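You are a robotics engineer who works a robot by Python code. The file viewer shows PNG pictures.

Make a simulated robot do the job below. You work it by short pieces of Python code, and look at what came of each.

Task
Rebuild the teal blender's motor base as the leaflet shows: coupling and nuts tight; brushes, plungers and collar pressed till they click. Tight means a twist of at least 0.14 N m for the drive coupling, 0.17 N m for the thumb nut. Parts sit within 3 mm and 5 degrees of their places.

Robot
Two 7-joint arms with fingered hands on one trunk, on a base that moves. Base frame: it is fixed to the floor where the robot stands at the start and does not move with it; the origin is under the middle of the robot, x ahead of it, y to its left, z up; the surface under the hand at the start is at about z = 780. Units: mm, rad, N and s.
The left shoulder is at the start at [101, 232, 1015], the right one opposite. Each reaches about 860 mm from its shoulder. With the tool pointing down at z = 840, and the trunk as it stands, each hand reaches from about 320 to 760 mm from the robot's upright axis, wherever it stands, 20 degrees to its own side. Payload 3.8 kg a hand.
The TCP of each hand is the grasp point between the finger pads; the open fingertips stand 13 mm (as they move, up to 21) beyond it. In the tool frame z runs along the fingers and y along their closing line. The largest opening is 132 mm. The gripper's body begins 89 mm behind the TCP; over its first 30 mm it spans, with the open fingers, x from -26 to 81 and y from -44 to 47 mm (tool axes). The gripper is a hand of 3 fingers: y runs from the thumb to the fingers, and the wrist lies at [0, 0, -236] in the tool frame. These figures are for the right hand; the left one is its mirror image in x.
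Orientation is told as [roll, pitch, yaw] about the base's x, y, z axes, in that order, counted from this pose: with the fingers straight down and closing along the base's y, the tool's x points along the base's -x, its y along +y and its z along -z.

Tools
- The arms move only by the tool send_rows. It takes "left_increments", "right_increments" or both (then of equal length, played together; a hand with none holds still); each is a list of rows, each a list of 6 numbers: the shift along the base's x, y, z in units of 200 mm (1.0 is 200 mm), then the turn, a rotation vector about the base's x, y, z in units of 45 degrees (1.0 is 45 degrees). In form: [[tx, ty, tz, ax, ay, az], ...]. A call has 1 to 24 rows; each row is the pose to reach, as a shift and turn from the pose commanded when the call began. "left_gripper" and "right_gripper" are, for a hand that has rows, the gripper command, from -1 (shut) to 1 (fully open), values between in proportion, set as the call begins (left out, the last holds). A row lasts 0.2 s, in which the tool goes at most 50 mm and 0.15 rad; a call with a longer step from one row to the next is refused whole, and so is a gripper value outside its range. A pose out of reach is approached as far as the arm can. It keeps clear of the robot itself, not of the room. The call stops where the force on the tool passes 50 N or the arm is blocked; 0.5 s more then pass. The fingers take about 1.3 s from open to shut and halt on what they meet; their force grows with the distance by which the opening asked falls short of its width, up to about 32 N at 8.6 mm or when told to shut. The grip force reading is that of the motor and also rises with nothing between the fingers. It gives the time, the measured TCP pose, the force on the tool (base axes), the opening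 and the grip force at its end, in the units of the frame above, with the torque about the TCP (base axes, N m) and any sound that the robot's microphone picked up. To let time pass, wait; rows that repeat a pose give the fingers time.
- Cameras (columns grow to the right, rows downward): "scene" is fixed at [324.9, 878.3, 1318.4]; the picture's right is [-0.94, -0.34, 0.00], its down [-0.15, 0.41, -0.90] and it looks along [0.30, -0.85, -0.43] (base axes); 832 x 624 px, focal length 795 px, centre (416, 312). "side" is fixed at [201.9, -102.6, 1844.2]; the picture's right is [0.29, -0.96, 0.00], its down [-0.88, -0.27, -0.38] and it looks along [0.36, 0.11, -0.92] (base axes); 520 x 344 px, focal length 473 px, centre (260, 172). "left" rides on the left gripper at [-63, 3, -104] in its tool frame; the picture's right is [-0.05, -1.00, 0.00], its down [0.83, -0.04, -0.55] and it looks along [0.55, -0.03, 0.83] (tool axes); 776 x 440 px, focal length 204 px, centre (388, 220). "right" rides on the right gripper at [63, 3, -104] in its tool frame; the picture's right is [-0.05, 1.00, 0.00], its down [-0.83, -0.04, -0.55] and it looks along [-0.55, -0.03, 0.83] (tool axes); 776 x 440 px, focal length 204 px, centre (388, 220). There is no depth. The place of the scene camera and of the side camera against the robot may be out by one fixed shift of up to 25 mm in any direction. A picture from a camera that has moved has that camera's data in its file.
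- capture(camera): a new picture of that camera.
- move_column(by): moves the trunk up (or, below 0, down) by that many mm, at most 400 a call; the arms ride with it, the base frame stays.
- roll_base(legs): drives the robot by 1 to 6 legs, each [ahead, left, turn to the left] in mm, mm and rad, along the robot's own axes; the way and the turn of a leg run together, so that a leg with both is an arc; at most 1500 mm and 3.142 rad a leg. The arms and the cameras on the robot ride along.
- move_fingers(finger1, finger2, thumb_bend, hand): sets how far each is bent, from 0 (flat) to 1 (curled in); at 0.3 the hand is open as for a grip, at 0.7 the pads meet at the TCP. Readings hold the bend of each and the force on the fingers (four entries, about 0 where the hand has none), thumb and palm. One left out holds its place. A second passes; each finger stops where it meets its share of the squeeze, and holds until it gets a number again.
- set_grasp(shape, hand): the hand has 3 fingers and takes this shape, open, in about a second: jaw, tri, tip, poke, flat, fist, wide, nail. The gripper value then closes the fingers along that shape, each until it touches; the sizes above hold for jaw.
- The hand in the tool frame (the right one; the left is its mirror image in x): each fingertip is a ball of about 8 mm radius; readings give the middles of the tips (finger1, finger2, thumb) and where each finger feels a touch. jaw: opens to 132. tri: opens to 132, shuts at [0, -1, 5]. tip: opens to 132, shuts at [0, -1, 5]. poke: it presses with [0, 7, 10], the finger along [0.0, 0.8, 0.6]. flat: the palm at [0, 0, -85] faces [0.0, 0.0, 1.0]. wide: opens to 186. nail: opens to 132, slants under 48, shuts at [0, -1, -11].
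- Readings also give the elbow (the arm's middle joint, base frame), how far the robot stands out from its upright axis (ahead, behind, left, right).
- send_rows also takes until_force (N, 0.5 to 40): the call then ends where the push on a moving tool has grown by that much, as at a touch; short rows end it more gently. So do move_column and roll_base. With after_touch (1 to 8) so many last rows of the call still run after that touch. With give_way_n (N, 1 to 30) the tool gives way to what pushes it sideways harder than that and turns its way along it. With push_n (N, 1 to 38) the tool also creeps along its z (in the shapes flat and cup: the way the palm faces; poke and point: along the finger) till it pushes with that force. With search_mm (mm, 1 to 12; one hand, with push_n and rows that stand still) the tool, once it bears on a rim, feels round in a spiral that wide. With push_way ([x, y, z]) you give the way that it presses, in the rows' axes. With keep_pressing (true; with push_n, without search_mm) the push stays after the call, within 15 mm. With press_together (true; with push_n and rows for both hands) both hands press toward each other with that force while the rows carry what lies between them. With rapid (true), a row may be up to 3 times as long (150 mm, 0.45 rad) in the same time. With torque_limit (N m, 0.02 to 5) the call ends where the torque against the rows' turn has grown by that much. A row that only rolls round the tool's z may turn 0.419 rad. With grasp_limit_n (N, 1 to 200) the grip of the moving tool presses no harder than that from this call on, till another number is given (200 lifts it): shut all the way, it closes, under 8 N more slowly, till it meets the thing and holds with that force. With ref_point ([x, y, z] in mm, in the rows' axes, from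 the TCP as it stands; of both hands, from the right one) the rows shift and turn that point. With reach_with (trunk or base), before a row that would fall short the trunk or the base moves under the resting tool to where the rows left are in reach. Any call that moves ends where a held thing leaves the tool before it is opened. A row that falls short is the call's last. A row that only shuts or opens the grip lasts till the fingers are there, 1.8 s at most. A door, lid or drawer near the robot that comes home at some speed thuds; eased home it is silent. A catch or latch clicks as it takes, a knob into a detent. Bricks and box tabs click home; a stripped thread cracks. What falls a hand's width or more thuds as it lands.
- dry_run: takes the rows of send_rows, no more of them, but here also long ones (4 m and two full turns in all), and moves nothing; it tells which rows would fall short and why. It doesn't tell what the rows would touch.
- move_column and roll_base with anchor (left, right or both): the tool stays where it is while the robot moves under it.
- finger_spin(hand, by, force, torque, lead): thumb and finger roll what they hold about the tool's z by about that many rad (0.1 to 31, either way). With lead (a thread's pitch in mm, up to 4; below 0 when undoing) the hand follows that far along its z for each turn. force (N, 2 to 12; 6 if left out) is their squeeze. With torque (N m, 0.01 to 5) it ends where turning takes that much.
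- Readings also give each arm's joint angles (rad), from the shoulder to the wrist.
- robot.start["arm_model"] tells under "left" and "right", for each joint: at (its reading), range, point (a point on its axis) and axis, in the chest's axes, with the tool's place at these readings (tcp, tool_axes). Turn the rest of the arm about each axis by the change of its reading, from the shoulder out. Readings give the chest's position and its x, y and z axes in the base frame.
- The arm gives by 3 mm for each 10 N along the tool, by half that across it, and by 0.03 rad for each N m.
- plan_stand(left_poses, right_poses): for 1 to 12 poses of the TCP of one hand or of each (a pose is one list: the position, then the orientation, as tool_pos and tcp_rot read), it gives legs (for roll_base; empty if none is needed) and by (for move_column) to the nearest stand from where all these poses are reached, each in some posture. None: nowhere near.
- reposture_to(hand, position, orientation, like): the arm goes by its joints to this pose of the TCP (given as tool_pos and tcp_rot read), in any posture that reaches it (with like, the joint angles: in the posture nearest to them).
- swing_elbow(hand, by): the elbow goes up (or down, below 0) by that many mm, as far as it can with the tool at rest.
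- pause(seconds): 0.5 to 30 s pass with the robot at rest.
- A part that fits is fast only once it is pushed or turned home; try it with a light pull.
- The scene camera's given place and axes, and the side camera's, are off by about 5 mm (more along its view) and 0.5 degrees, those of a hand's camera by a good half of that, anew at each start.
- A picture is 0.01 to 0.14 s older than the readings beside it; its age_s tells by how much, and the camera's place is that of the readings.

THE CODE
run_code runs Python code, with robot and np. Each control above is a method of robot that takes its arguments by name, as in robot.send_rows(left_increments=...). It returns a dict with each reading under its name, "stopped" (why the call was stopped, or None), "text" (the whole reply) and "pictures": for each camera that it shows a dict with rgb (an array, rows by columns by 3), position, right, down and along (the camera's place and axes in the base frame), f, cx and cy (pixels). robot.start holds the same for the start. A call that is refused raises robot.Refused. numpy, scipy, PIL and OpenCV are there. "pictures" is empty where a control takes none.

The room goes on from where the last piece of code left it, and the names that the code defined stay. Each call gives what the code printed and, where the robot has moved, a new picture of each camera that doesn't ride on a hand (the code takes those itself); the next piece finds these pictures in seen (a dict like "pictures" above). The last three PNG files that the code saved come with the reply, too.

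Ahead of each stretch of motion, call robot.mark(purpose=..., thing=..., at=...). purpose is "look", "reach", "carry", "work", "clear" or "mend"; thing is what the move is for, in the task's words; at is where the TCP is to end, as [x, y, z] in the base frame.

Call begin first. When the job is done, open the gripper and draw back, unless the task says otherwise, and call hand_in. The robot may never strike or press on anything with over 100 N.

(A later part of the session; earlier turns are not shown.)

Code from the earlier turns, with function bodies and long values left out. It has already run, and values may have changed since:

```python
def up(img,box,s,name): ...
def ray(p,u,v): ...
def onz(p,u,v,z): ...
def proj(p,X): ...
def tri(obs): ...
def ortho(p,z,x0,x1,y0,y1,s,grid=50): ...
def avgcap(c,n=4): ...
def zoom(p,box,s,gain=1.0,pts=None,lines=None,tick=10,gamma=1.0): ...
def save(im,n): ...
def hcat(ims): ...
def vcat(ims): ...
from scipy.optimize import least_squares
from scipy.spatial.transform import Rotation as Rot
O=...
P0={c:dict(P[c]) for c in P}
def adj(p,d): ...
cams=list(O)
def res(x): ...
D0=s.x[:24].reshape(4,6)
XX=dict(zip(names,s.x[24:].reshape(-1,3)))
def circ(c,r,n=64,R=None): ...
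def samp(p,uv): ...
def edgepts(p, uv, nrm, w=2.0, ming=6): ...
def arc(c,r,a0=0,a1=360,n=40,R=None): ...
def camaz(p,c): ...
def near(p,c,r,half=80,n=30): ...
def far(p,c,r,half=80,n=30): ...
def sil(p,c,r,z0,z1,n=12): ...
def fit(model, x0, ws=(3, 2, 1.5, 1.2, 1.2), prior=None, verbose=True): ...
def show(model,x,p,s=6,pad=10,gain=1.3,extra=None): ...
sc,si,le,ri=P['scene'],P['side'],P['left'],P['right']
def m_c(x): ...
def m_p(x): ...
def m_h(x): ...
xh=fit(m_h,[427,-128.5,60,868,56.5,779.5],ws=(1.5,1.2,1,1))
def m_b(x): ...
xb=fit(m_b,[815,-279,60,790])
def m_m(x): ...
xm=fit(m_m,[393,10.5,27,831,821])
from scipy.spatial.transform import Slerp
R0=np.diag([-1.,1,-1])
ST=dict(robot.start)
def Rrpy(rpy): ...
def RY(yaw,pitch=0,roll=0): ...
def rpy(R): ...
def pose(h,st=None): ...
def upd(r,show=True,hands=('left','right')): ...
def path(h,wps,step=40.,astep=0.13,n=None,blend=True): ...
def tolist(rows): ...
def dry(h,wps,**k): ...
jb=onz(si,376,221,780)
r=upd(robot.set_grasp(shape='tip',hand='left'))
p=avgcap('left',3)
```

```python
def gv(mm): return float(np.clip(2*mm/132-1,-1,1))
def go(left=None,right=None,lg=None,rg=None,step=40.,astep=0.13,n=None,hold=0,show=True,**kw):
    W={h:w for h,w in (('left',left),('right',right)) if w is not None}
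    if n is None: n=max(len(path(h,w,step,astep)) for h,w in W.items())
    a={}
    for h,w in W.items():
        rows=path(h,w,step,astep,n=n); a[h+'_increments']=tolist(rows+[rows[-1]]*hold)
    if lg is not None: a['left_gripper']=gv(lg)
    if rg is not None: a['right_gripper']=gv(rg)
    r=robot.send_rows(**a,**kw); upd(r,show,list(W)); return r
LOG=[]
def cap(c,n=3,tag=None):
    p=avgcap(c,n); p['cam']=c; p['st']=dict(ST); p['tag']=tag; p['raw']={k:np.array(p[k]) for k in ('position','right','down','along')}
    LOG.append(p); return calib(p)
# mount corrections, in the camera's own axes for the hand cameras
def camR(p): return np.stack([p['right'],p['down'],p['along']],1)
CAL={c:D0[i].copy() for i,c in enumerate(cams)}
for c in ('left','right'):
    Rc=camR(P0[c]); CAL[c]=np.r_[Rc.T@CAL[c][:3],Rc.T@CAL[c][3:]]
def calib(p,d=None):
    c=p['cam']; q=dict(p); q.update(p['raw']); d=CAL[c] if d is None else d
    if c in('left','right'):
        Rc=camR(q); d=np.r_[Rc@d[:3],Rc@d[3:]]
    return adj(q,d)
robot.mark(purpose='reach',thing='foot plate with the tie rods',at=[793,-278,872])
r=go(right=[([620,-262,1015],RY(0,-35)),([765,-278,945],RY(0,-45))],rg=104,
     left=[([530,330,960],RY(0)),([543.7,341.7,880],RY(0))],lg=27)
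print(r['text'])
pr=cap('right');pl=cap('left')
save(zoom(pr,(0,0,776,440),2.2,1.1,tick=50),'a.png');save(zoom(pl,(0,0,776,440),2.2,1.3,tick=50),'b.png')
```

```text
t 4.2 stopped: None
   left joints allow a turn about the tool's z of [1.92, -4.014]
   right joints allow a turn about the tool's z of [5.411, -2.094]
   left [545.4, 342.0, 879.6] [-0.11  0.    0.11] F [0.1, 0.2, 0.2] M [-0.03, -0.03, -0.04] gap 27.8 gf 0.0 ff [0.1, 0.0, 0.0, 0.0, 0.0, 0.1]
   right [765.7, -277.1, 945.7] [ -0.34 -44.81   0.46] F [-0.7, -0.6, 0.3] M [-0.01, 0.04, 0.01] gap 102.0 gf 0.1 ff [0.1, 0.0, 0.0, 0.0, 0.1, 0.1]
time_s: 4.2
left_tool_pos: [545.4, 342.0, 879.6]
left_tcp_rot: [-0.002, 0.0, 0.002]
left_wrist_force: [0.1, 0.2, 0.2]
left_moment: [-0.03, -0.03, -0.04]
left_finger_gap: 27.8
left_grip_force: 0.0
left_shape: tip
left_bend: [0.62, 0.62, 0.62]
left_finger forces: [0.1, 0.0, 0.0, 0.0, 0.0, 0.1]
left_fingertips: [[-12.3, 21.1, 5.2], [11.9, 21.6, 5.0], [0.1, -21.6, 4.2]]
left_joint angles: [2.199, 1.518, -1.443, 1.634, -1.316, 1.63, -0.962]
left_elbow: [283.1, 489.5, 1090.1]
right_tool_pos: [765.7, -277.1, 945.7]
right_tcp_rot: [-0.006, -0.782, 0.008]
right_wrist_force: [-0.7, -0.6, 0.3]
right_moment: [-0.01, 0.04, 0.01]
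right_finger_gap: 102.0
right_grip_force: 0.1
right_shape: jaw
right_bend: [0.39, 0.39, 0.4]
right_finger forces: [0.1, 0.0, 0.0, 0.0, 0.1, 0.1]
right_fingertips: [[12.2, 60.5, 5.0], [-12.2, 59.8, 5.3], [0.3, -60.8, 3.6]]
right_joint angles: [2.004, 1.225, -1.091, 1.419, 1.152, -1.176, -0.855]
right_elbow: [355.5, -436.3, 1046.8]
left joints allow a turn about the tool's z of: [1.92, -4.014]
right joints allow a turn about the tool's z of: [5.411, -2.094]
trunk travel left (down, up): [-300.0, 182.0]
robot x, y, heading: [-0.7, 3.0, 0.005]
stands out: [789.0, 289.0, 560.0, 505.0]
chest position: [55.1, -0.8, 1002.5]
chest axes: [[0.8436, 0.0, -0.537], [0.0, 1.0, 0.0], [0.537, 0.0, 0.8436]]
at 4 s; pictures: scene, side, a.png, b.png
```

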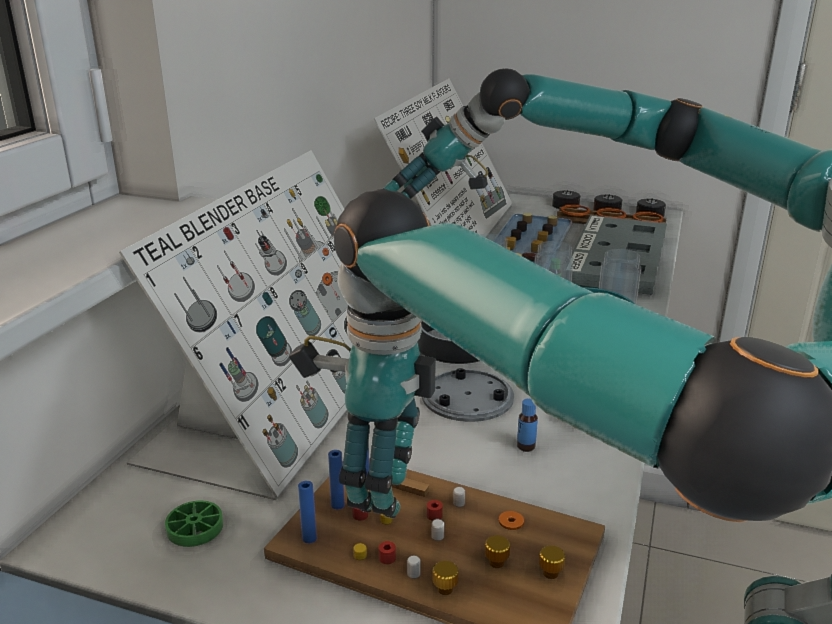

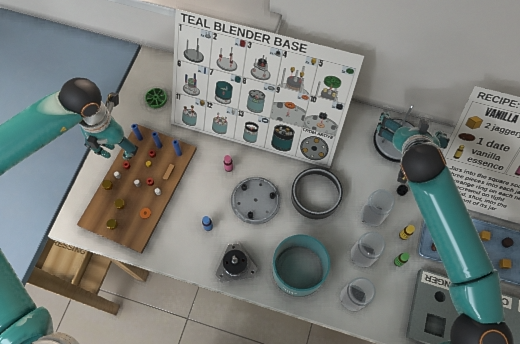

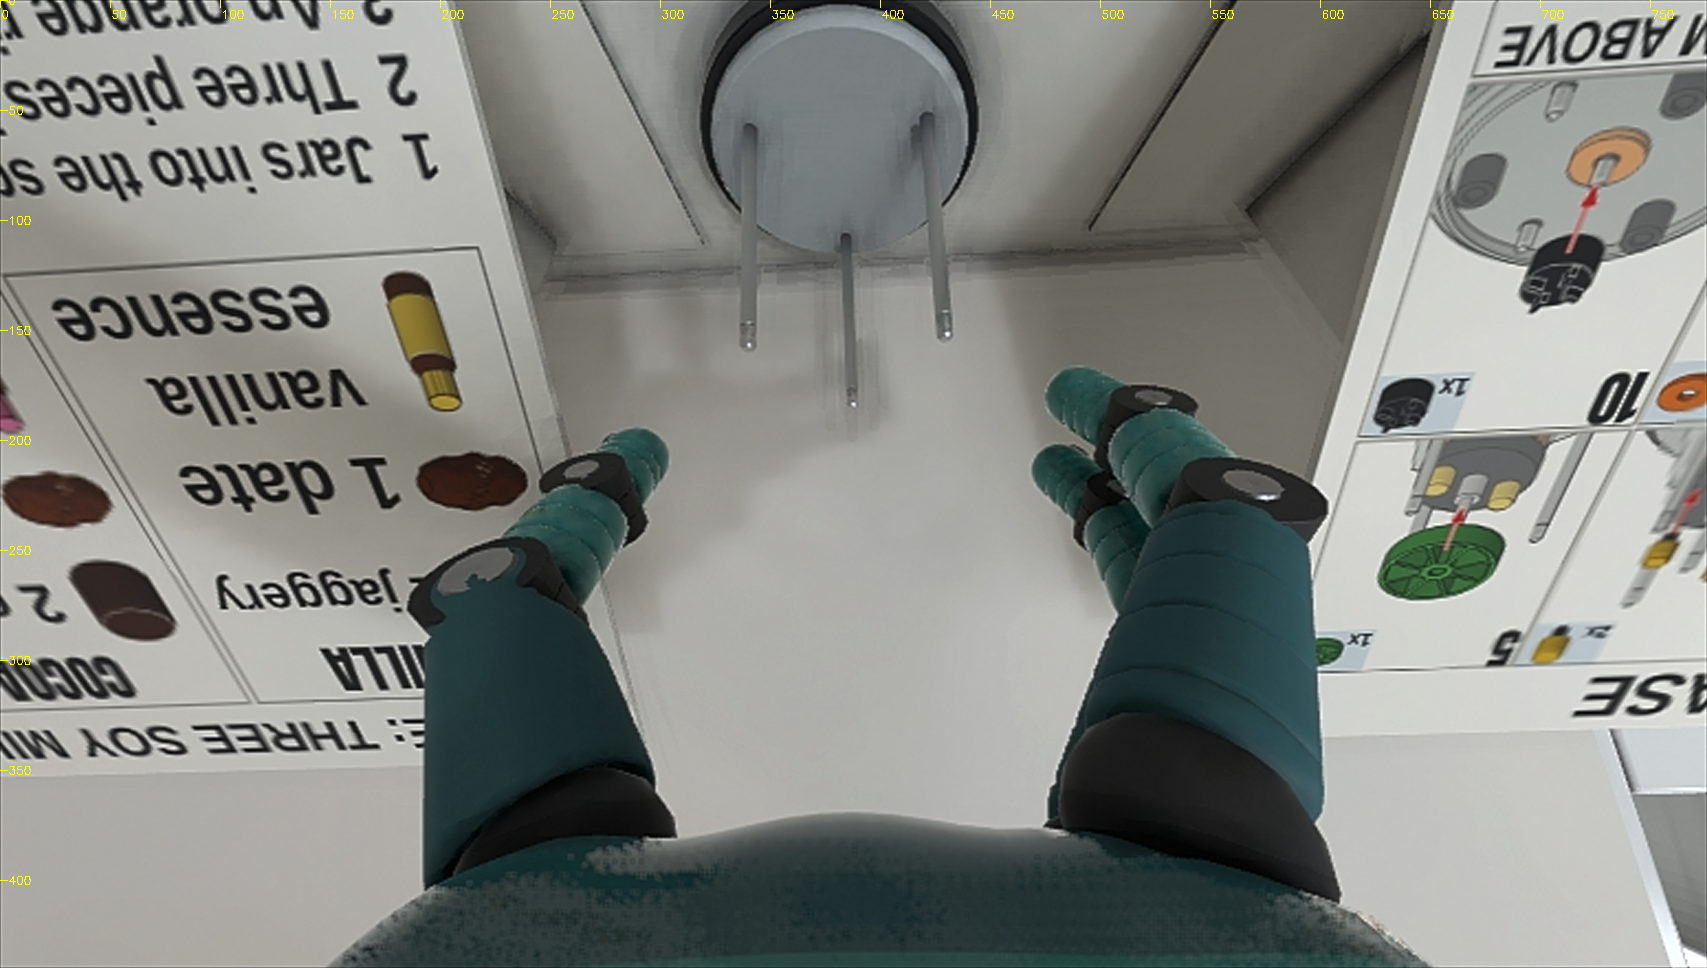

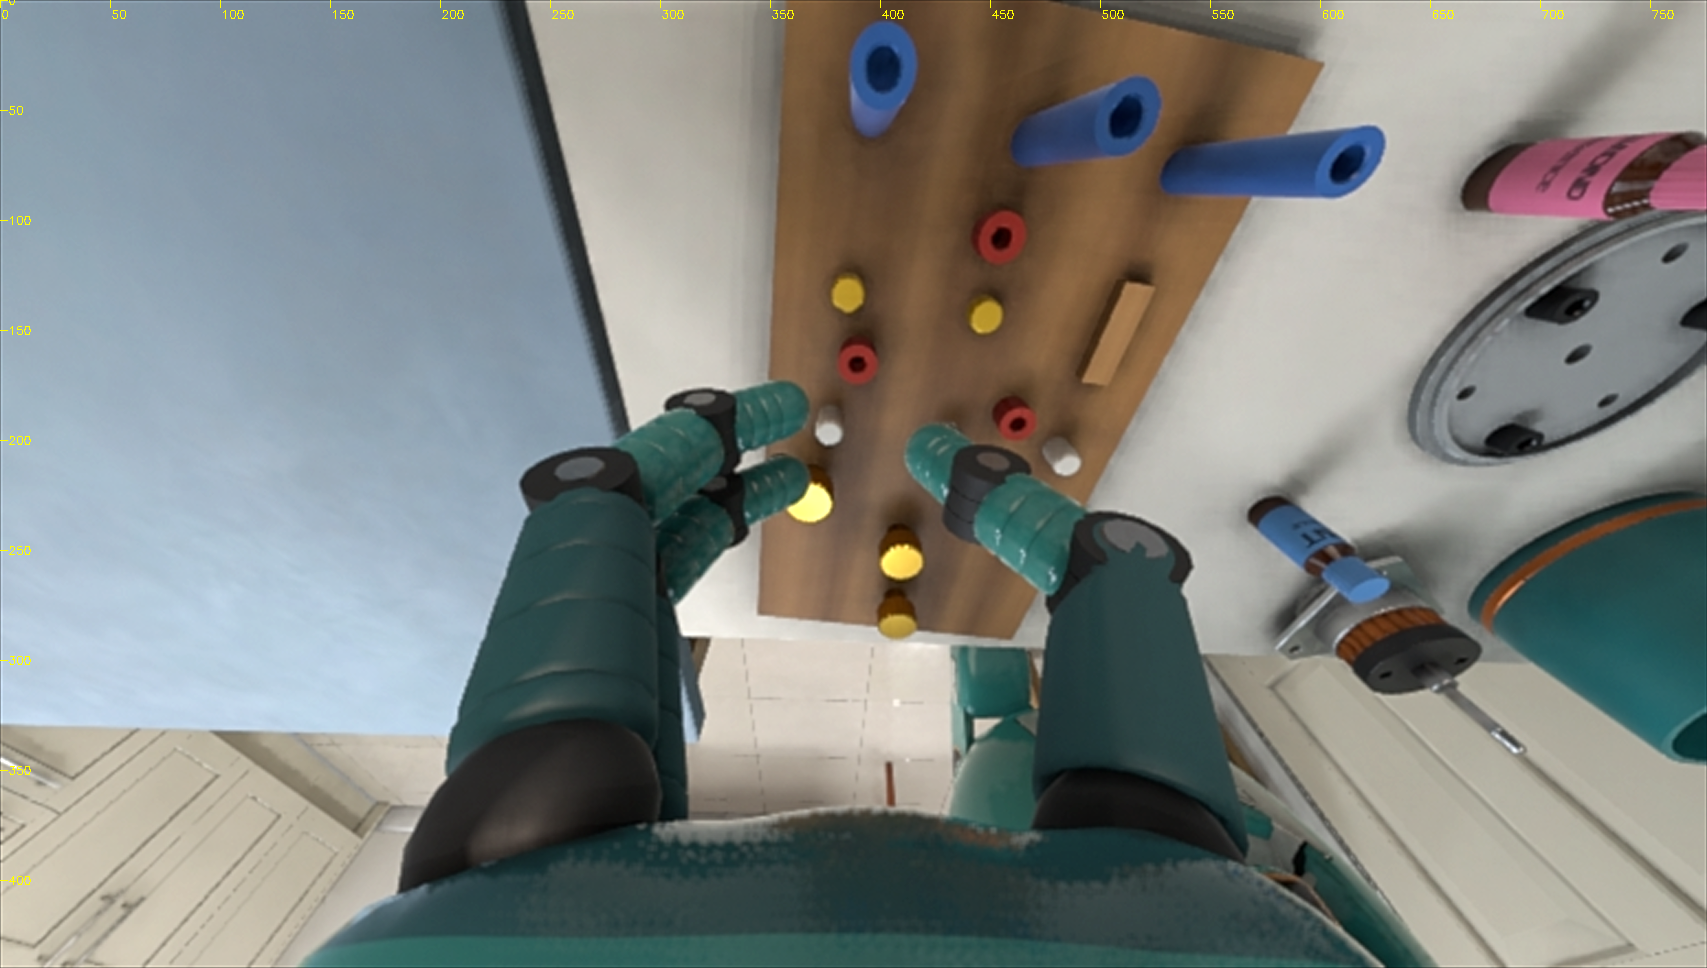

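```python
save(zoom(pr,(300,0,470,200),7,1.2,pts=[proj(pr,XX[k]) for k in('rodL','rodR','fR')]),'a.png')
ks=['b1','b2','b3','r1','r2','r3','y1','y2','w1','w3','n2','n3','pc','pA','pB','pC','sh','bn','bf','bb','tfr','tnl','tnr']
save(zoom(pl,(340,0,776,360),3.6,1.3,pts=[proj(pl,XX[k]) for k in ks],tick=20),'b.png')
save(zoom(pr,(590,0,776,350),4.5,1.2,tick=0)[::-1,::-1],'c.png')
```

```text
at 4 s; pictures: a.png, b.png, c.png
```

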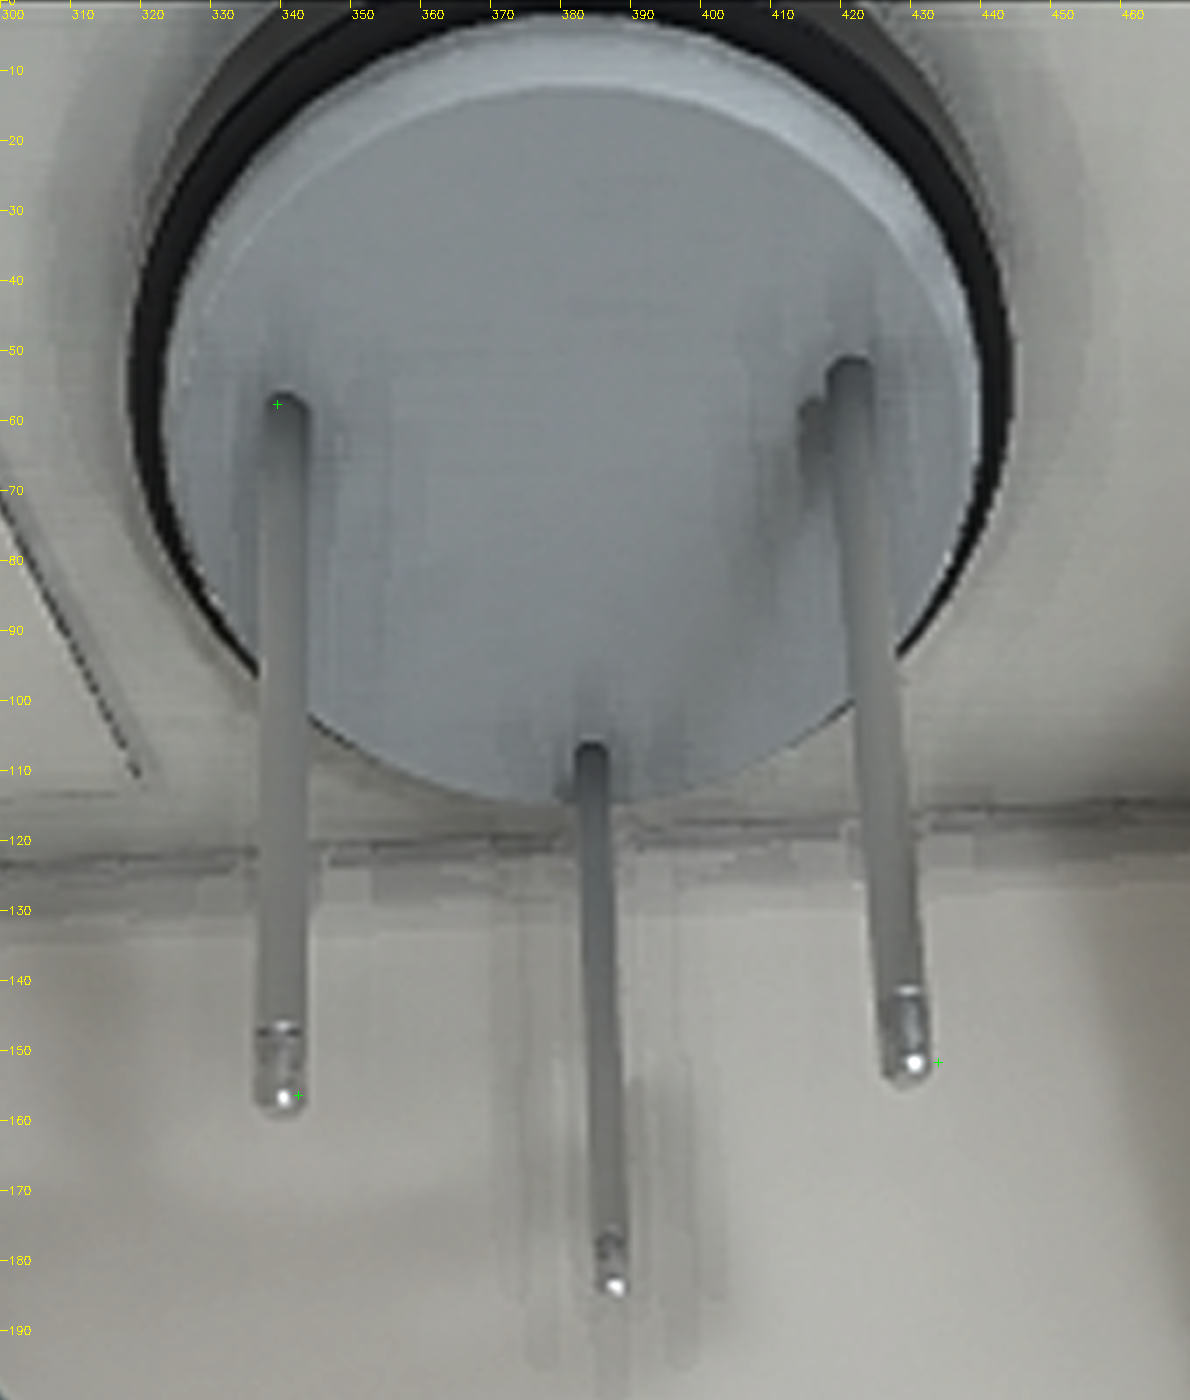

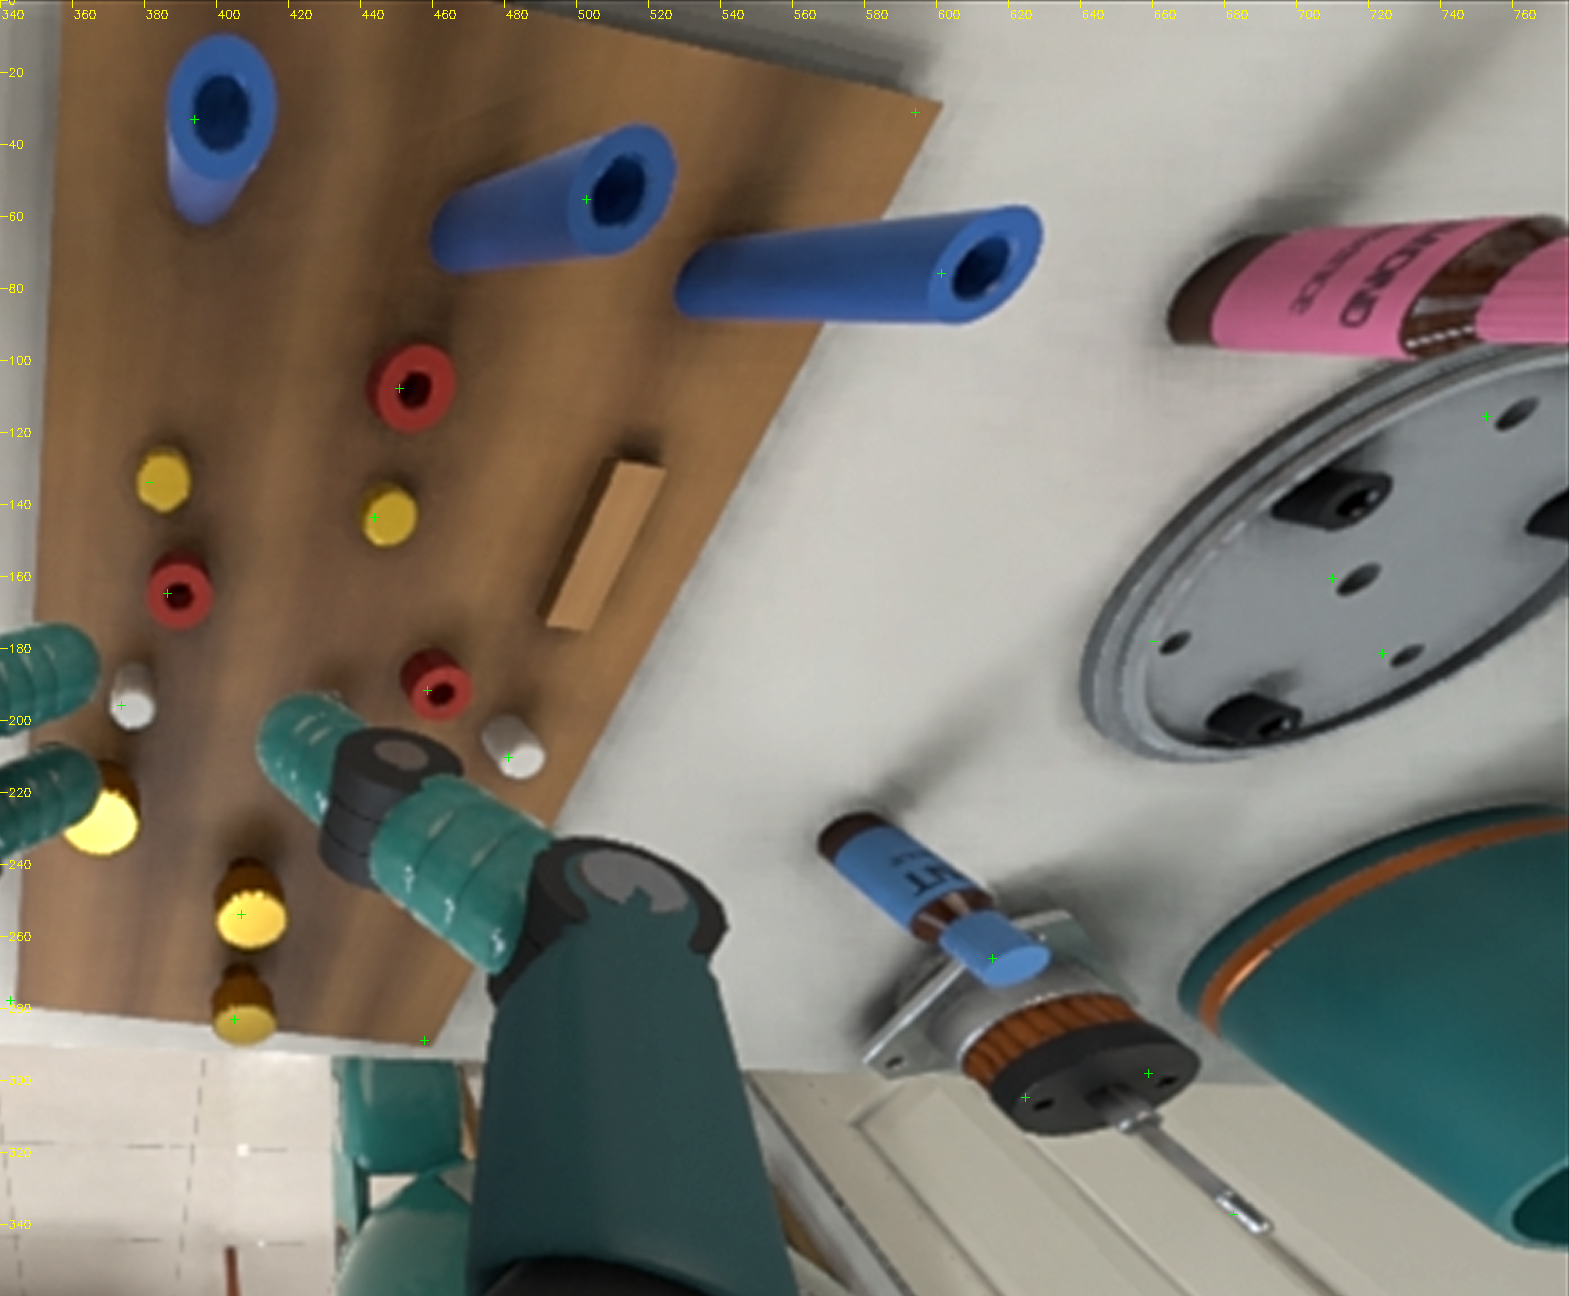

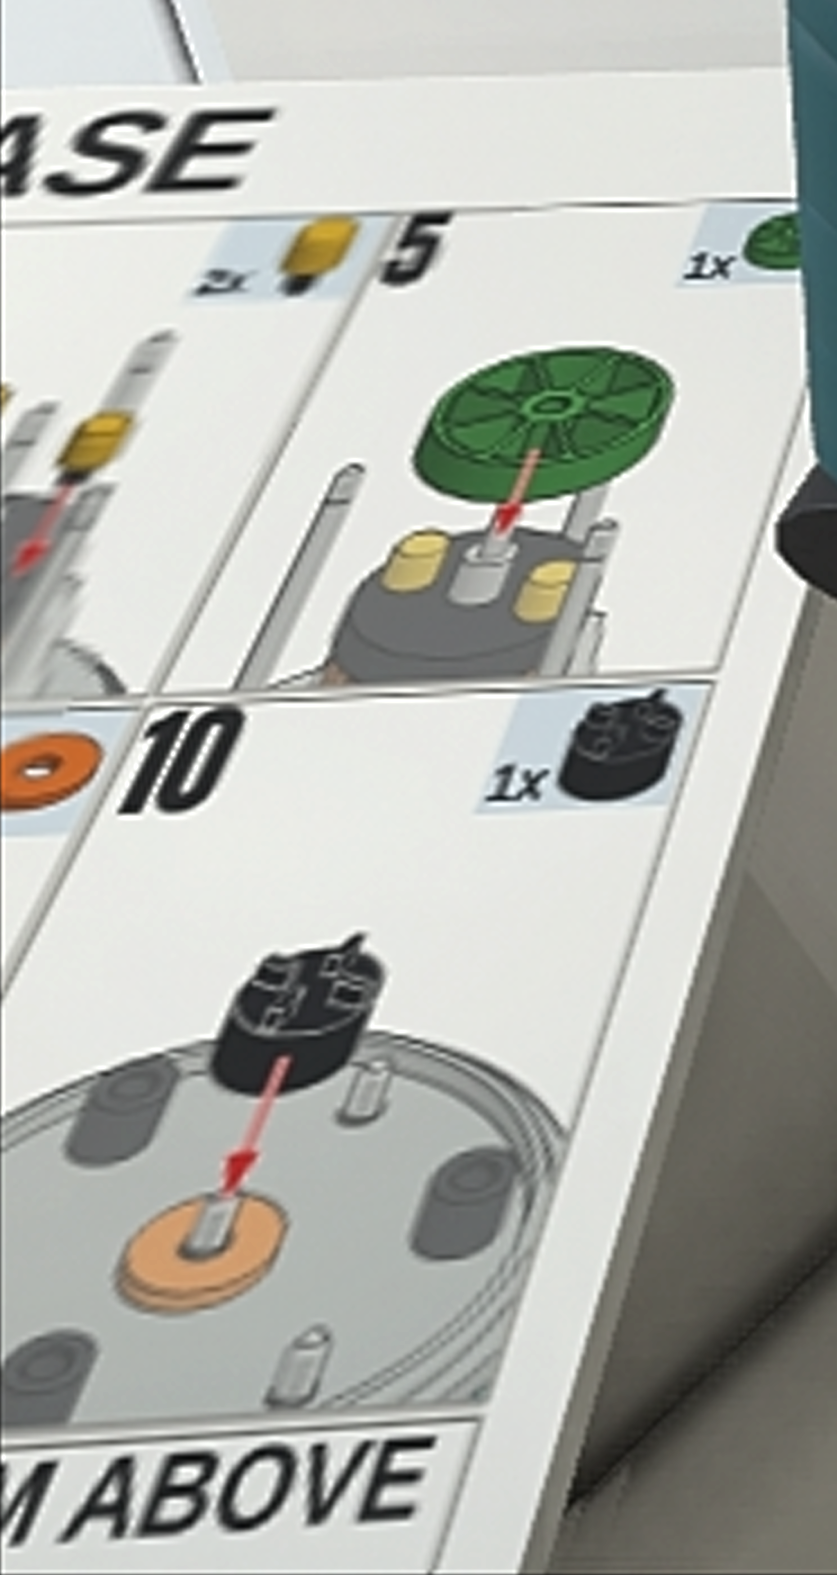

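```python
OBS=[]
for c in cams:
    q=dict(P0[c]); q['cam']=c; q['raw']={k:np.array(q[k]) for k in ('position','right','down','along')}; q['st']=dict(robot.start)
    OBS.append((q,dict(O[c])))
OBS[1][1].update(fL=(383.0,141.7),fF=(401.6,124.7),rodF=(411.6,106.7))
OBS.append((pl,dict(b3=(401.4,31.1),b2=(511.7,52.8),b1=(612.2,74.2),r1=(455.3,108.1),r3=(389.7,165.6),r2=(462.2,192.2),y2=(385.3,133.9),y1=(448.3,143.6),w3=(376.7,197.2),w1=(485,211.4),n2=(409.7,255.8),n3=(407.8,284.4),pc=(717.2,161.1),pA=(761.1,115),pB=(730.8,181.9),pC=(666.4,178.6),bn=(630,306.7),bf=(664.2,300.3),m2=(588.3,294.7),tfr=(601.7,28.6),tnr=(460,290.6),tnl=(344.7,279.7),bb=(621.4,267.8))))
OBS.append((pr,dict(rodR=(340.1,157.5),rodL=(429.9,153.2),rodF=(387.6,184),fR=(341,58),fL=(421.3,52.7),fF=(384.4,107.3))))
GR=[['pc','pA','pB','pC'],['m1','m2','m3'],['b1','b2','b3'],['r1','r2','r3'],['n1','n2','n3'],['w1','w2','w3'],['tfr','tnr','tnl'],['y1','y2'],['rodL','rodR','rodF'],['fL','fR','fF'],['bn','bf']]
VERT=[('rodL','fL'),('rodR','fR'),('rodF','fF')]
def BA(verbose=True,extra=None):
    global XX
    names=sorted({k for q,o in OBS for k in o}); ix={k:i for i,k in enumerate(names)}
    X0=np.array([XX[k] if k in XX else tri([(calib(q),*o[k]) for q,o in OBS if k in o])[0] for k in names])
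    n=len(OBS)
    def cq(i,x):
        q=OBS[i][0]; c=q['cam']; d=x[:24].reshape(4,6)[cams.index(c)]
        q=calib(q,d)
        return adj(q,x[24+6*i:30+6*i]) if c in('left','right') else q
    def res(x):
        D=x[:24].reshape(4,6); X=x[24+6*n:].reshape(-1,3); r=[]
        for i in range(4): r+=[D[i][:3]/(15 if i<2 else 2),D[i][3:]/(0.009 if i<2 else 0.005)]
        for i,(q,o) in enumerate(OBS):
            ks=list(o); sg=np.array([0.8 if k[:3]=='rod' or k[0]=='f' else 0.3 for k in ks])
            r+=[((proj(cq(i,x),X[[ix[k] for k in ks]])-np.array([o[k] for k in ks]))/sg[:,None]).ravel(),x[24+6*i:27+6*i]/0.4,x[27+6*i:30+6*i]/0.002]
        for g in GR:
            z=X[[ix[k] for k in g if k in ix],2]; r.append((z-z.mean())/0.1)
        for a,b in VERT: r.append((X[ix[a],:2]-X[ix[b],:2])/0.2)
        if extra: r.append(extra(D,X,ix))
        return np.concatenate(r)
    s=least_squares(res,np.r_[np.concatenate([CAL[c] for c in cams]),np.zeros(6*n),X0.ravel()],loss='soft_l1',x_scale='jac')
    for i,c in enumerate(cams): CAL[c]=s.x[6*i:6*i+6].copy(); print(c,CAL[c][:3],np.degrees(CAL[c][3:]))
    XX.update(dict(zip(names,s.x[24+6*n:].reshape(-1,3))))
    for i,(q,o) in enumerate(OBS):
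        e=np.array([proj(cq(i,s.x),XX[k])-o[k] for k in o]); print(i,q['cam'],s.x[24+6*i:27+6*i],np.degrees(s.x[27+6*i:30+6*i]),'rms %.2f'%np.sqrt((e**2).mean()),[(k,e[j].round(1).tolist()) for j,k in enumerate(o) if np.abs(e[j]).max()>0.8])
    if verbose:
        for k in names: print(k,XX[k],end='; ')
BA()
```

```text
scene [ 3.98 -8.34  5.62] [-0.24 -0.22 -0.41]
side [ 2.42  4.28 15.59] [-0.3  -0.13  0.04]
left [1.05 3.05 0.5 ] [ 0.1  -0.05  0.19]
right [1.4  1.25 0.67] [-0.1  -0.17  0.4 ]
0 scene [-0. -0. -0.] [ 0. -0.  0.] rms 0.20 []
1 side [-0.  0.  0.] [-0.  0. -0.] rms 0.39 [('rodL', [1.0, -0.9]), ('rodR', [0.3, -0.9]), ('fR', [-1.4, 0.2])]
2 left [ 0.07 -0.15  0.31] [-0.07 -0.02  0.  ] rms 0.23 [('sh', [0.1, 0.9])]
3 right [ 0.1  -0.01 -0.  ] [-0.01 -0.03 -0.05] rms 0.25 []
4 left [-0.14  0.1  -0.27] [ 0.06  0.01 -0.03] rms 0.16 []
5 right [-0.04  0.05 -0.03] [0.   0.01 0.01] rms 0.11 []
b1 [613.65 229.14 860.05]; b2 [619.35 283.39 860.04]; b3 [624.5  337.46 860.03]; bb [462.53 101.33 844.06]; bf [401.01  -6.05 834.6 ]; bn [386.15  26.78 834.6 ]; fF [ 850.34 -278.79  805.29]; fL [ 790.76 -244.11  805.29]; fR [ 790.42 -312.79  805.29]; m1 [430.74  27.17 798.37]; m2 [359.99  33.19 798.34]; m3 [389.06 -30.7  798.35]; n1 [481.18 357.43 819.58]; n2 [445.95 310.3  819.54]; n3 [396.12 307.52 819.55]; pA [597.68  14.59 788.06]; pB [536.74 -20.42 788.05]; pC [536.88  50.03 788.05]; pc [557.1   14.86 788.06]; r1 [591.25 290.12 809.35]; r2 [520.96 266.64 809.34]; r3 [543.88 337.94 809.37]; rodF [ 850.33 -278.78  897.92]; rodL [ 790.77 -244.1   897.92]; rodR [ 790.4  -312.79  897.92]; sh [393.83  11.89 878.05]; tfr [643.2  195.76 795.95]; tnl [374.56 391.46 795.96]; tnr [357.79 223.99 795.95]; w [445.92 249.91 798.65]; w1 [503.03 240.32 812.79]; w2 [508.32 294.49 812.78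]; w3 [513.77 348.82 812.78]; y1 [564.03 288.84 805.9 ]; y2 [569.26 343.11 805.88];
at 4 s; pictures: none, as the robot has not moved
```

```python
def extra(D,X,ix):
    g=lambda a,b:np.linalg.norm(X[ix[a]]-X[ix[b]])
    L=[g('pA','pB'),g('pB','pC'),g('pA','pC'),g('m1','m2'),g('m2','m3'),g('m1','m3'),g('fL','fR'),g('fL','fF'),g('fR','fF')]
    return (np.array(L)-np.mean(L))/0.1
BA(extra=extra)
def ball(p,c,r,n=48):
    d=np.asarray(c)-p['position']; L=np.linalg.norm(d); d=d/L
    a=np.cross(d,p['right']); a/=np.linalg.norm(a); b=np.cross(d,a)
    t=np.linspace(0,2*np.pi,n)[:,None]
    return np.asarray(c)-d*r*r/L+r*np.sqrt(1-(r/L)**2)*(np.cos(t)*a+np.sin(t)*b)
def tips(h,st):
    p,R=pose(h,st); return np.array(st[h+'_fingertips'])@R.T+p
pl=calib(pl);pr=calib(pr)
save(zoom(pl,(320,150,480,250),9,1.6,lines=[proj(pl,ball(pl,t,8)) for t in tips('left',pl['st'])]),'a.png')
save(zoom(pr,(240,150,540,250),6,1.4,lines=[proj(pr,ball(pr,t,8)) for t in tips('right',pr['st'])]),'b.png')
s1=cap('scene')
save(zoom(s1,(280,330,460,540),6,1.6,lines=[proj(s1,ball(s1,t,8)) for t in tips('left',pl['st'])]),'c.png')
```

```text
scene [ 3.67 -7.63  6.48] [-0.21 -0.23 -0.33]
side [ 3.25  4.85 17.34] [-0.36 -0.13  0.1 ]
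left [ 0.72  2.42 -0.2 ] [ 0.12 -0.01  0.13]
right [0.97 2.44 0.74] [-0.1  -0.15  0.34]
0 scene [ 0.  0. -0.] [ 0.  0. -0.] rms 0.19 []
1 side [-0.  0. -0.] [ 0. -0. -0.] rms 0.41 [('rodL', [0.9, -1.0]), ('rodR', [0.8, -0.8]), ('fR', [-1.1, 0.4]), ('rodF', [0.8, -1.0])]
2 left [ 0.07 -0.19  0.4 ] [-0.1  -0.02  0.01] rms 0.24 [('sh', [0.1, 0.9])]
3 right [ 0.14 -0.01 -0.06] [-0.01 -0.02 -0.05] rms 0.26 []
4 left [-0.12  0.15 -0.31] [ 0.08  0.   -0.02] rms 0.16 []
5 right [-0.09  0.05  0.  ] [0.01 0.01 0.01] rms 0.28 []
b1 [614.78 229.46 860.01]; b2 [620.42 283.78 860.01]; b3 [625.52 337.95 859.99]; bb [463.63 101.35 843.95]; bf [402.15  -6.24 834.43]; bn [387.23  26.6  834.43]; fF [ 854.3  -279.31  803.59]; fL [ 793.36 -243.89  803.59]; fR [ 793.15 -314.36  803.59]; m1 [431.34  26.54 798.04]; m2 [361.14  33.14 798.03]; m3 [390.49 -30.92 798.03]; n1 [481.96 357.76 819.47]; n2 [446.75 310.54 819.43]; n3 [396.84 307.7  819.44]; pA [599.13  14.66 787.85]; pB [538.06 -20.51 787.84]; pC [538.14  49.99 787.84]; pc [558.45  14.84 787.85]; r1 [592.29 290.51 809.22]; r2 [521.92 266.92 809.21]; r3 [544.78 338.33 809.24]; rodF [ 854.28 -279.3   897.7 ]; rodL [ 793.36 -243.91  897.71]; rodR [ 793.14 -314.31  897.7 ]; sh [394.92  11.71 877.96]; tfr [644.46 196.06 795.78]; tnl [375.16 391.74 795.79]; tnr [358.58 224.08 795.78]; w [446.79 250.09 798.51]; w1 [504.   240.55 812.67]; w2 [509.22 294.8  812.67]; w3 [514.61 349.2  812.67]; y1 [565.02 289.19 805.77]; y2 [570.19 343.55 805.75];
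at 4 s; pictures: a.png, b.png, c.png
```

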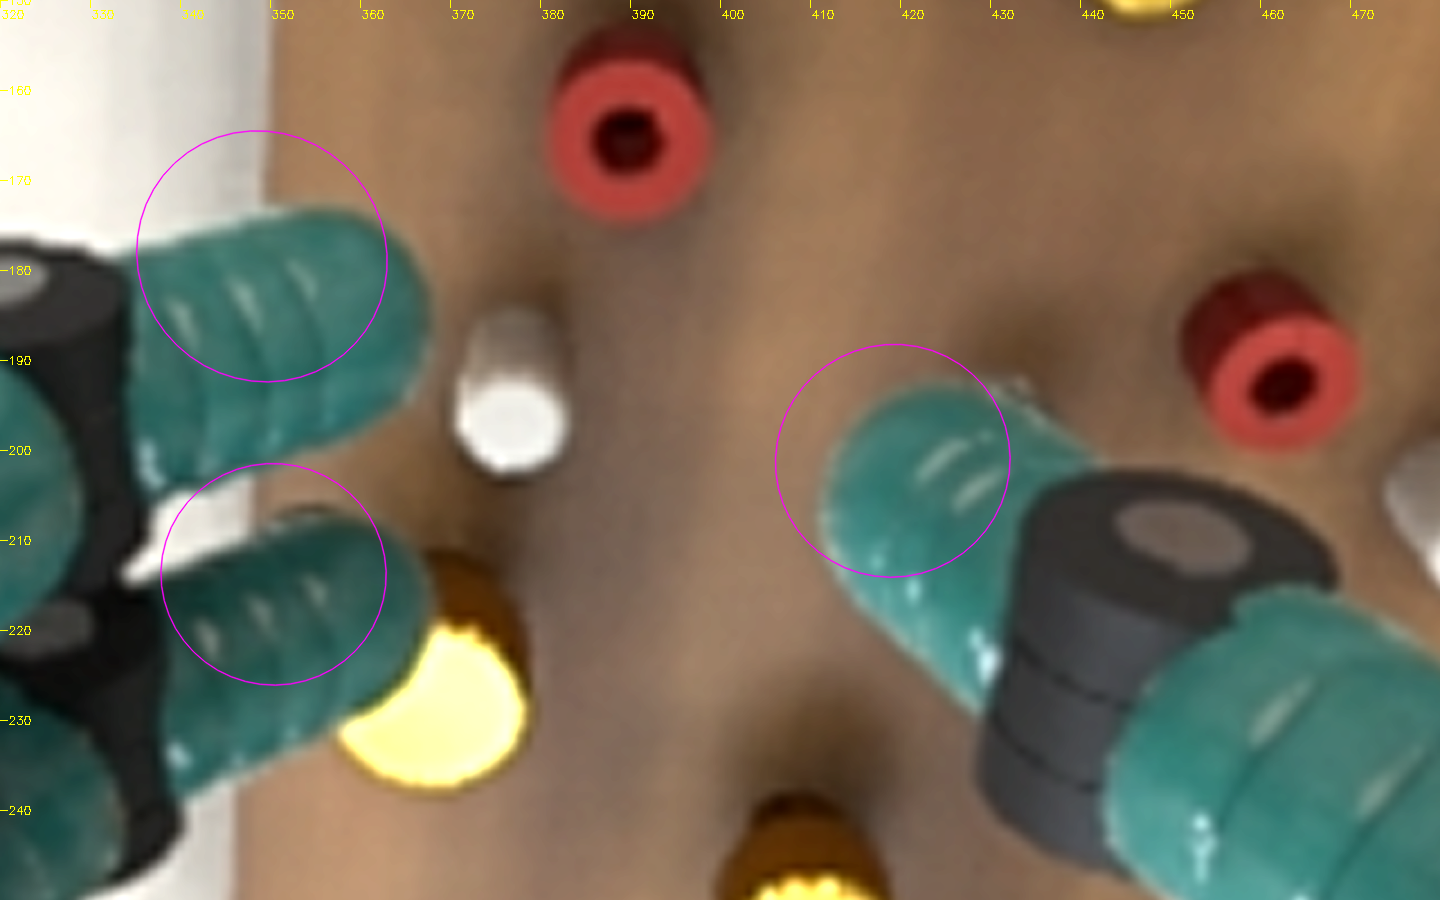

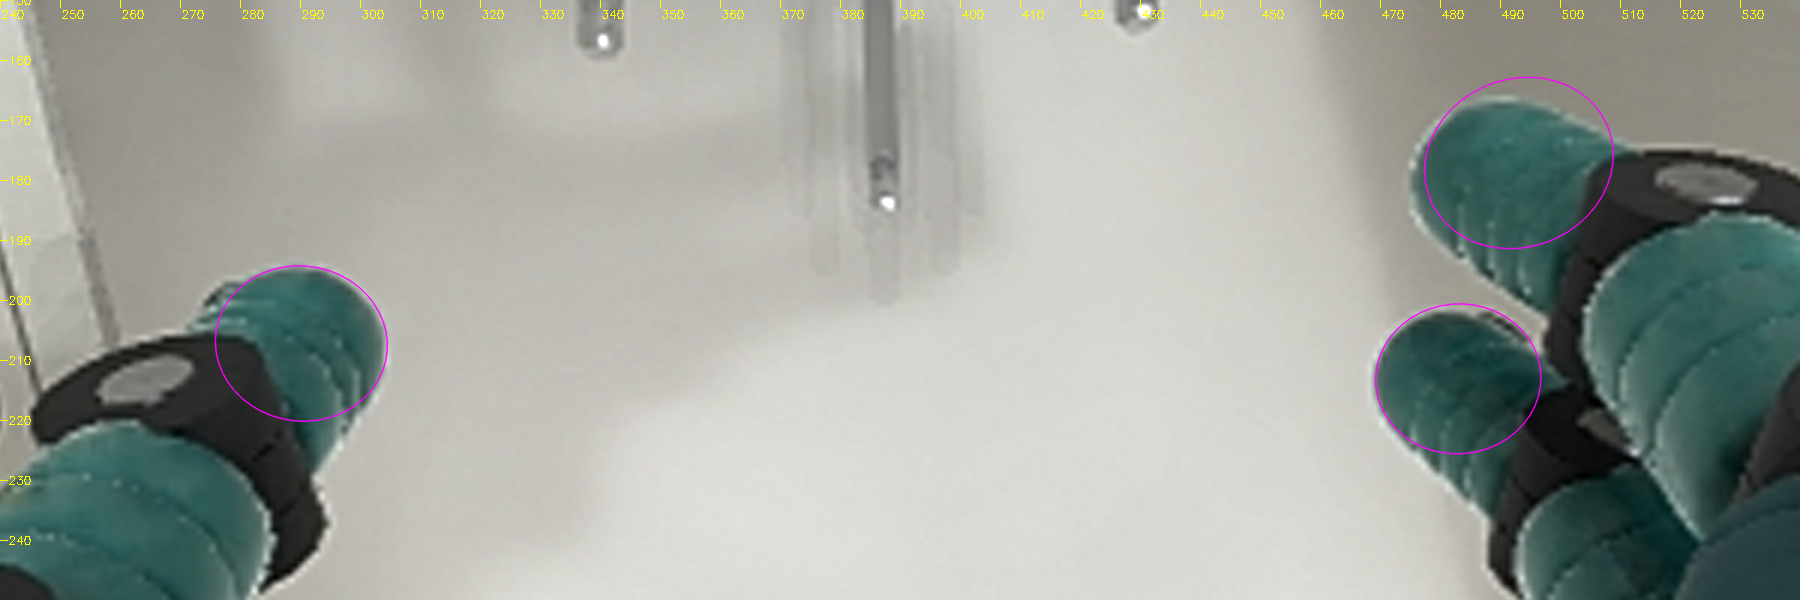

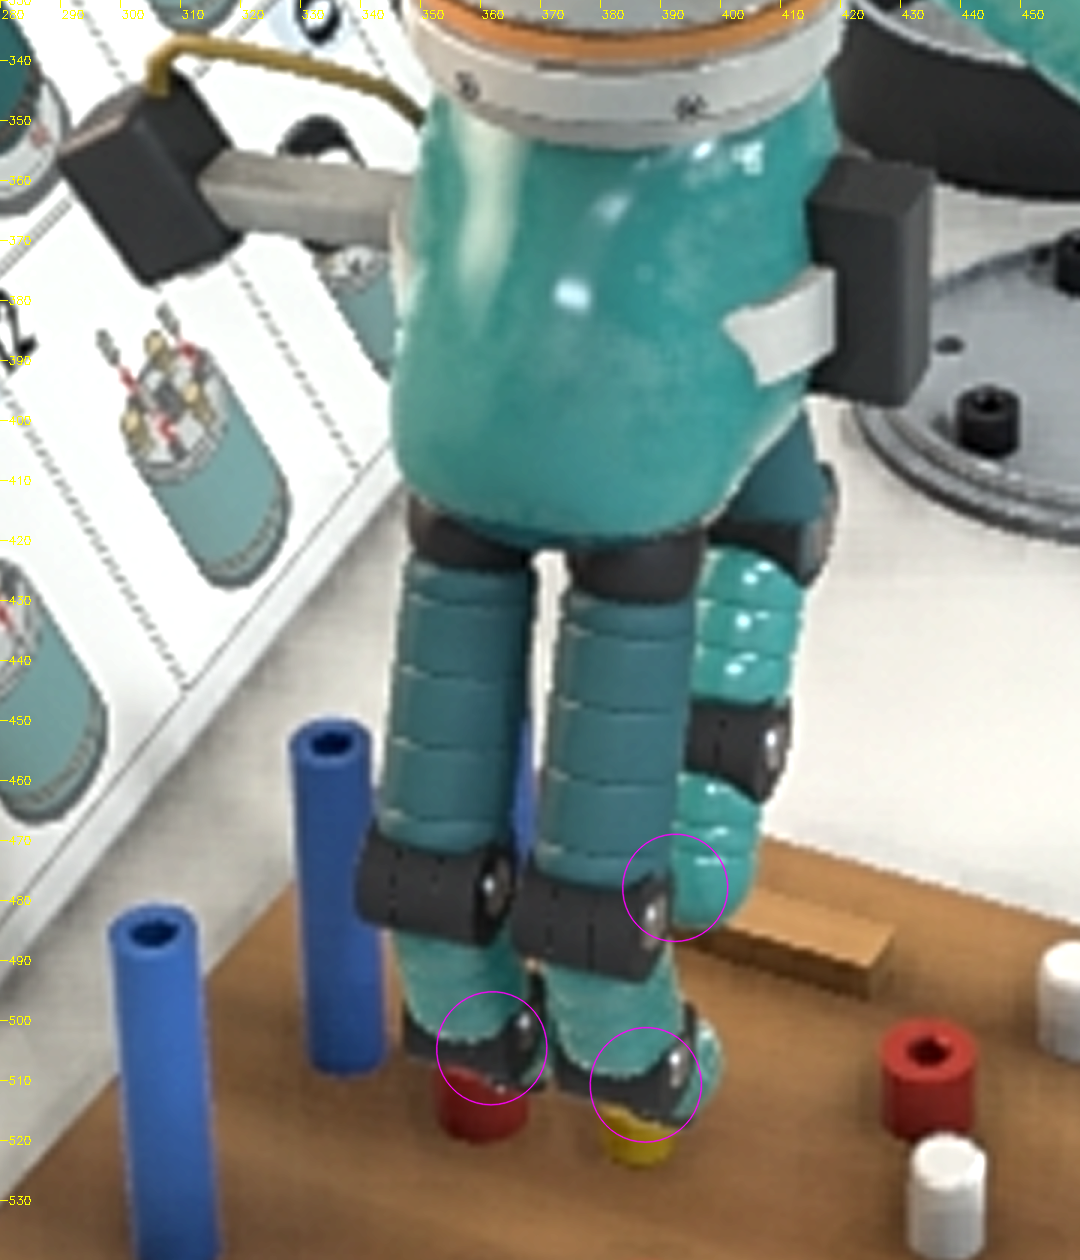

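```python
for p,h in ((pl,'left'),(pr,'right')):
    t,R=pose(h,p['st']); print(R.T@(p['raw']['position']-t),R.T@p['raw']['along'],R.T@p['raw']['right'])
FT=[(pl,'left',[[-12,21.4,5],[12,21.4,5],[0,-21.6,4.2]],[(354.5,186),(355.5,218.9),(424.1,205.7)]),
    (pr,'right',[[12,60.2,5],[-12,60.2,5],[0,-60.8,4]],[(490.8,180.3),(483,214),(290,207.4)])]
def extra(D,X,ix):
    g=lambda a,b:np.linalg.norm(X[ix[a]]-X[ix[b]])
    L=[g('pA','pB'),g('pB','pC'),g('pA','pC'),g('m1','m2'),g('m2','m3'),g('m1','m3'),g('fL','fR'),g('fL','fF'),g('fR','fF')]
    r=[(np.array(L)-np.mean(L))/0.1]
    for p,h,T,uv in FT:
        t,R=pose(h,p['st']); r.append((proj(calib(p,D[cams.index(h)]),np.array(T)@R.T+t)-uv).ravel()/0.8)
    return np.concatenate(r)
BA(extra=extra)
print();print(extra(np.array([CAL[c] for c in cams]),np.array(list(XX.values())),{k:i for i,k in enumerate(XX)}))
```

```text
[ -61.1     1.67 -106.2 ] [ 0.55 -0.03  0.83] [-0.05 -1.   -0.  ]
[  63.13    2.42 -104.72] [-0.56 -0.03  0.83] [-0.05  1.    0.  ]
scene [ 5.53 -0.92  6.53] [-0.23 -0.22 -0.42]
side [ 3.47  4.65 20.06] [-0.29 -0.11  0.04]
left [-2.34 -0.74 -0.38] [ 0.08 -0.05  0.22]
right [1.79 1.85 1.12] [-0.09 -0.23  0.32]
0 scene [ 0. -0.  0.] [-0.  0.  0.] rms 0.19 []
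1 side [ 0. -0. -0.] [ 0.  0. -0.] rms 0.42 [('tfr', [0.0, -0.8]), ('rodL', [0.6, -1.0]), ('rodR', [0.7, -0.9]), ('fR', [-1.3, 0.5]), ('rodF', [0.6, -1.1])]
2 left [-0.08 -0.27  1.31] [-0.16  0.05  0.01] rms 0.25 [('sh', [0.1, 0.9])]
3 right [ 0.3   0.11 -0.12] [ 0.03 -0.03 -0.11] rms 0.25 []
4 left [-0.15  0.17 -0.41] [ 0.09 -0.01 -0.02] rms 0.16 []
5 right [-0.03 -0.04  0.  ] [-0. -0. -0.] rms 0.20 []
b1 [617.16 232.01 857.63]; b2 [622.91 286.63 857.62]; b3 [628.11 341.08 857.6 ]; bb [464.97 103.36 841.5 ]; bf [402.98  -4.77 831.96]; bn [388.01  28.28 831.96]; fF [ 856.49 -279.04  801.28]; fL [ 795.21 -243.36  801.27]; fR [ 794.96 -314.26  801.28]; m1 [432.37  28.18 795.35]; m2 [361.76  34.89 795.35]; m3 [391.23 -29.59 795.34]; n1 [483.78 361.22 816.84]; n2 [448.3  313.8  816.81]; n3 [398.1  311.01 816.81]; pA [601.1   16.02 785.09]; pB [539.63 -19.3  785.08]; pC [539.79  51.62 785.08]; pc [560.18  16.24 785.09]; r1 [594.62 293.42 806.54]; r2 [523.83 269.81 806.53]; r3 [546.91 341.57 806.55]; rodF [ 856.47 -279.03  896.26]; rodL [ 795.21 -243.37  896.27]; rodR [ 794.95 -314.22  896.26]; sh [395.72  13.25 875.67]; tfr [646.93 198.37 793.03]; tnl [376.38 395.54 793.04]; tnr [359.43 226.95 793.03]; w [448.24 253.01 795.79]; w1 [505.78 243.32 810.02]; w2 [511.1  297.87 810.01]; w3 [516.6  352.55 810.01]; y1 [567.19 292.12 803.03]; y2 [572.46 346.77 803.  ]; 
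[-0.15  0.1  -0.07  0.25 -0.14  0.14 -0.1   0.01 -0.04 -0.56 -1.8   0.22 -0.26 -0.07  0.37  0.53 -2.14 -0.24  0.02 -0.4   1.05]
at 4 s; pictures: none, as the robot has not moved
```

```python
for i in range(3):
  for h in ('left','right'):
    r=robot.capture(camera=h); p=r['pictures'][h]
    if h+'_tool_pos' in r:
        t,R=pose(h,r); print(h,r['time_s'],t,r[h+'_tcp_rot'],p['position'],R.T@(p['position']-t),r[h+'_joint angles'])
    else: print(r.keys(),p['position'],r['text'])
```

```text
dict_keys(['stopped', 'text', 'taken', 'pictures']) [606.5 344.  985.8] taken
dict_keys(['stopped', 'text', 'taken', 'pictures']) [ 647.1 -275.   975.5] taken
dict_keys(['stopped', 'text', 'taken', 'pictures']) [606.5 344.  985.8] taken
dict_keys(['stopped', 'text', 'taken', 'pictures']) [ 647.1 -275.   975.5] taken
dict_keys(['stopped', 'text', 'taken', 'pictures']) [606.5 344.  985.8] taken
dict_keys(['stopped', 'text', 'taken', 'pictures']) [ 647.1 -275.   975.5] taken
at 4 s; pictures: none, as the robot has not moved
```

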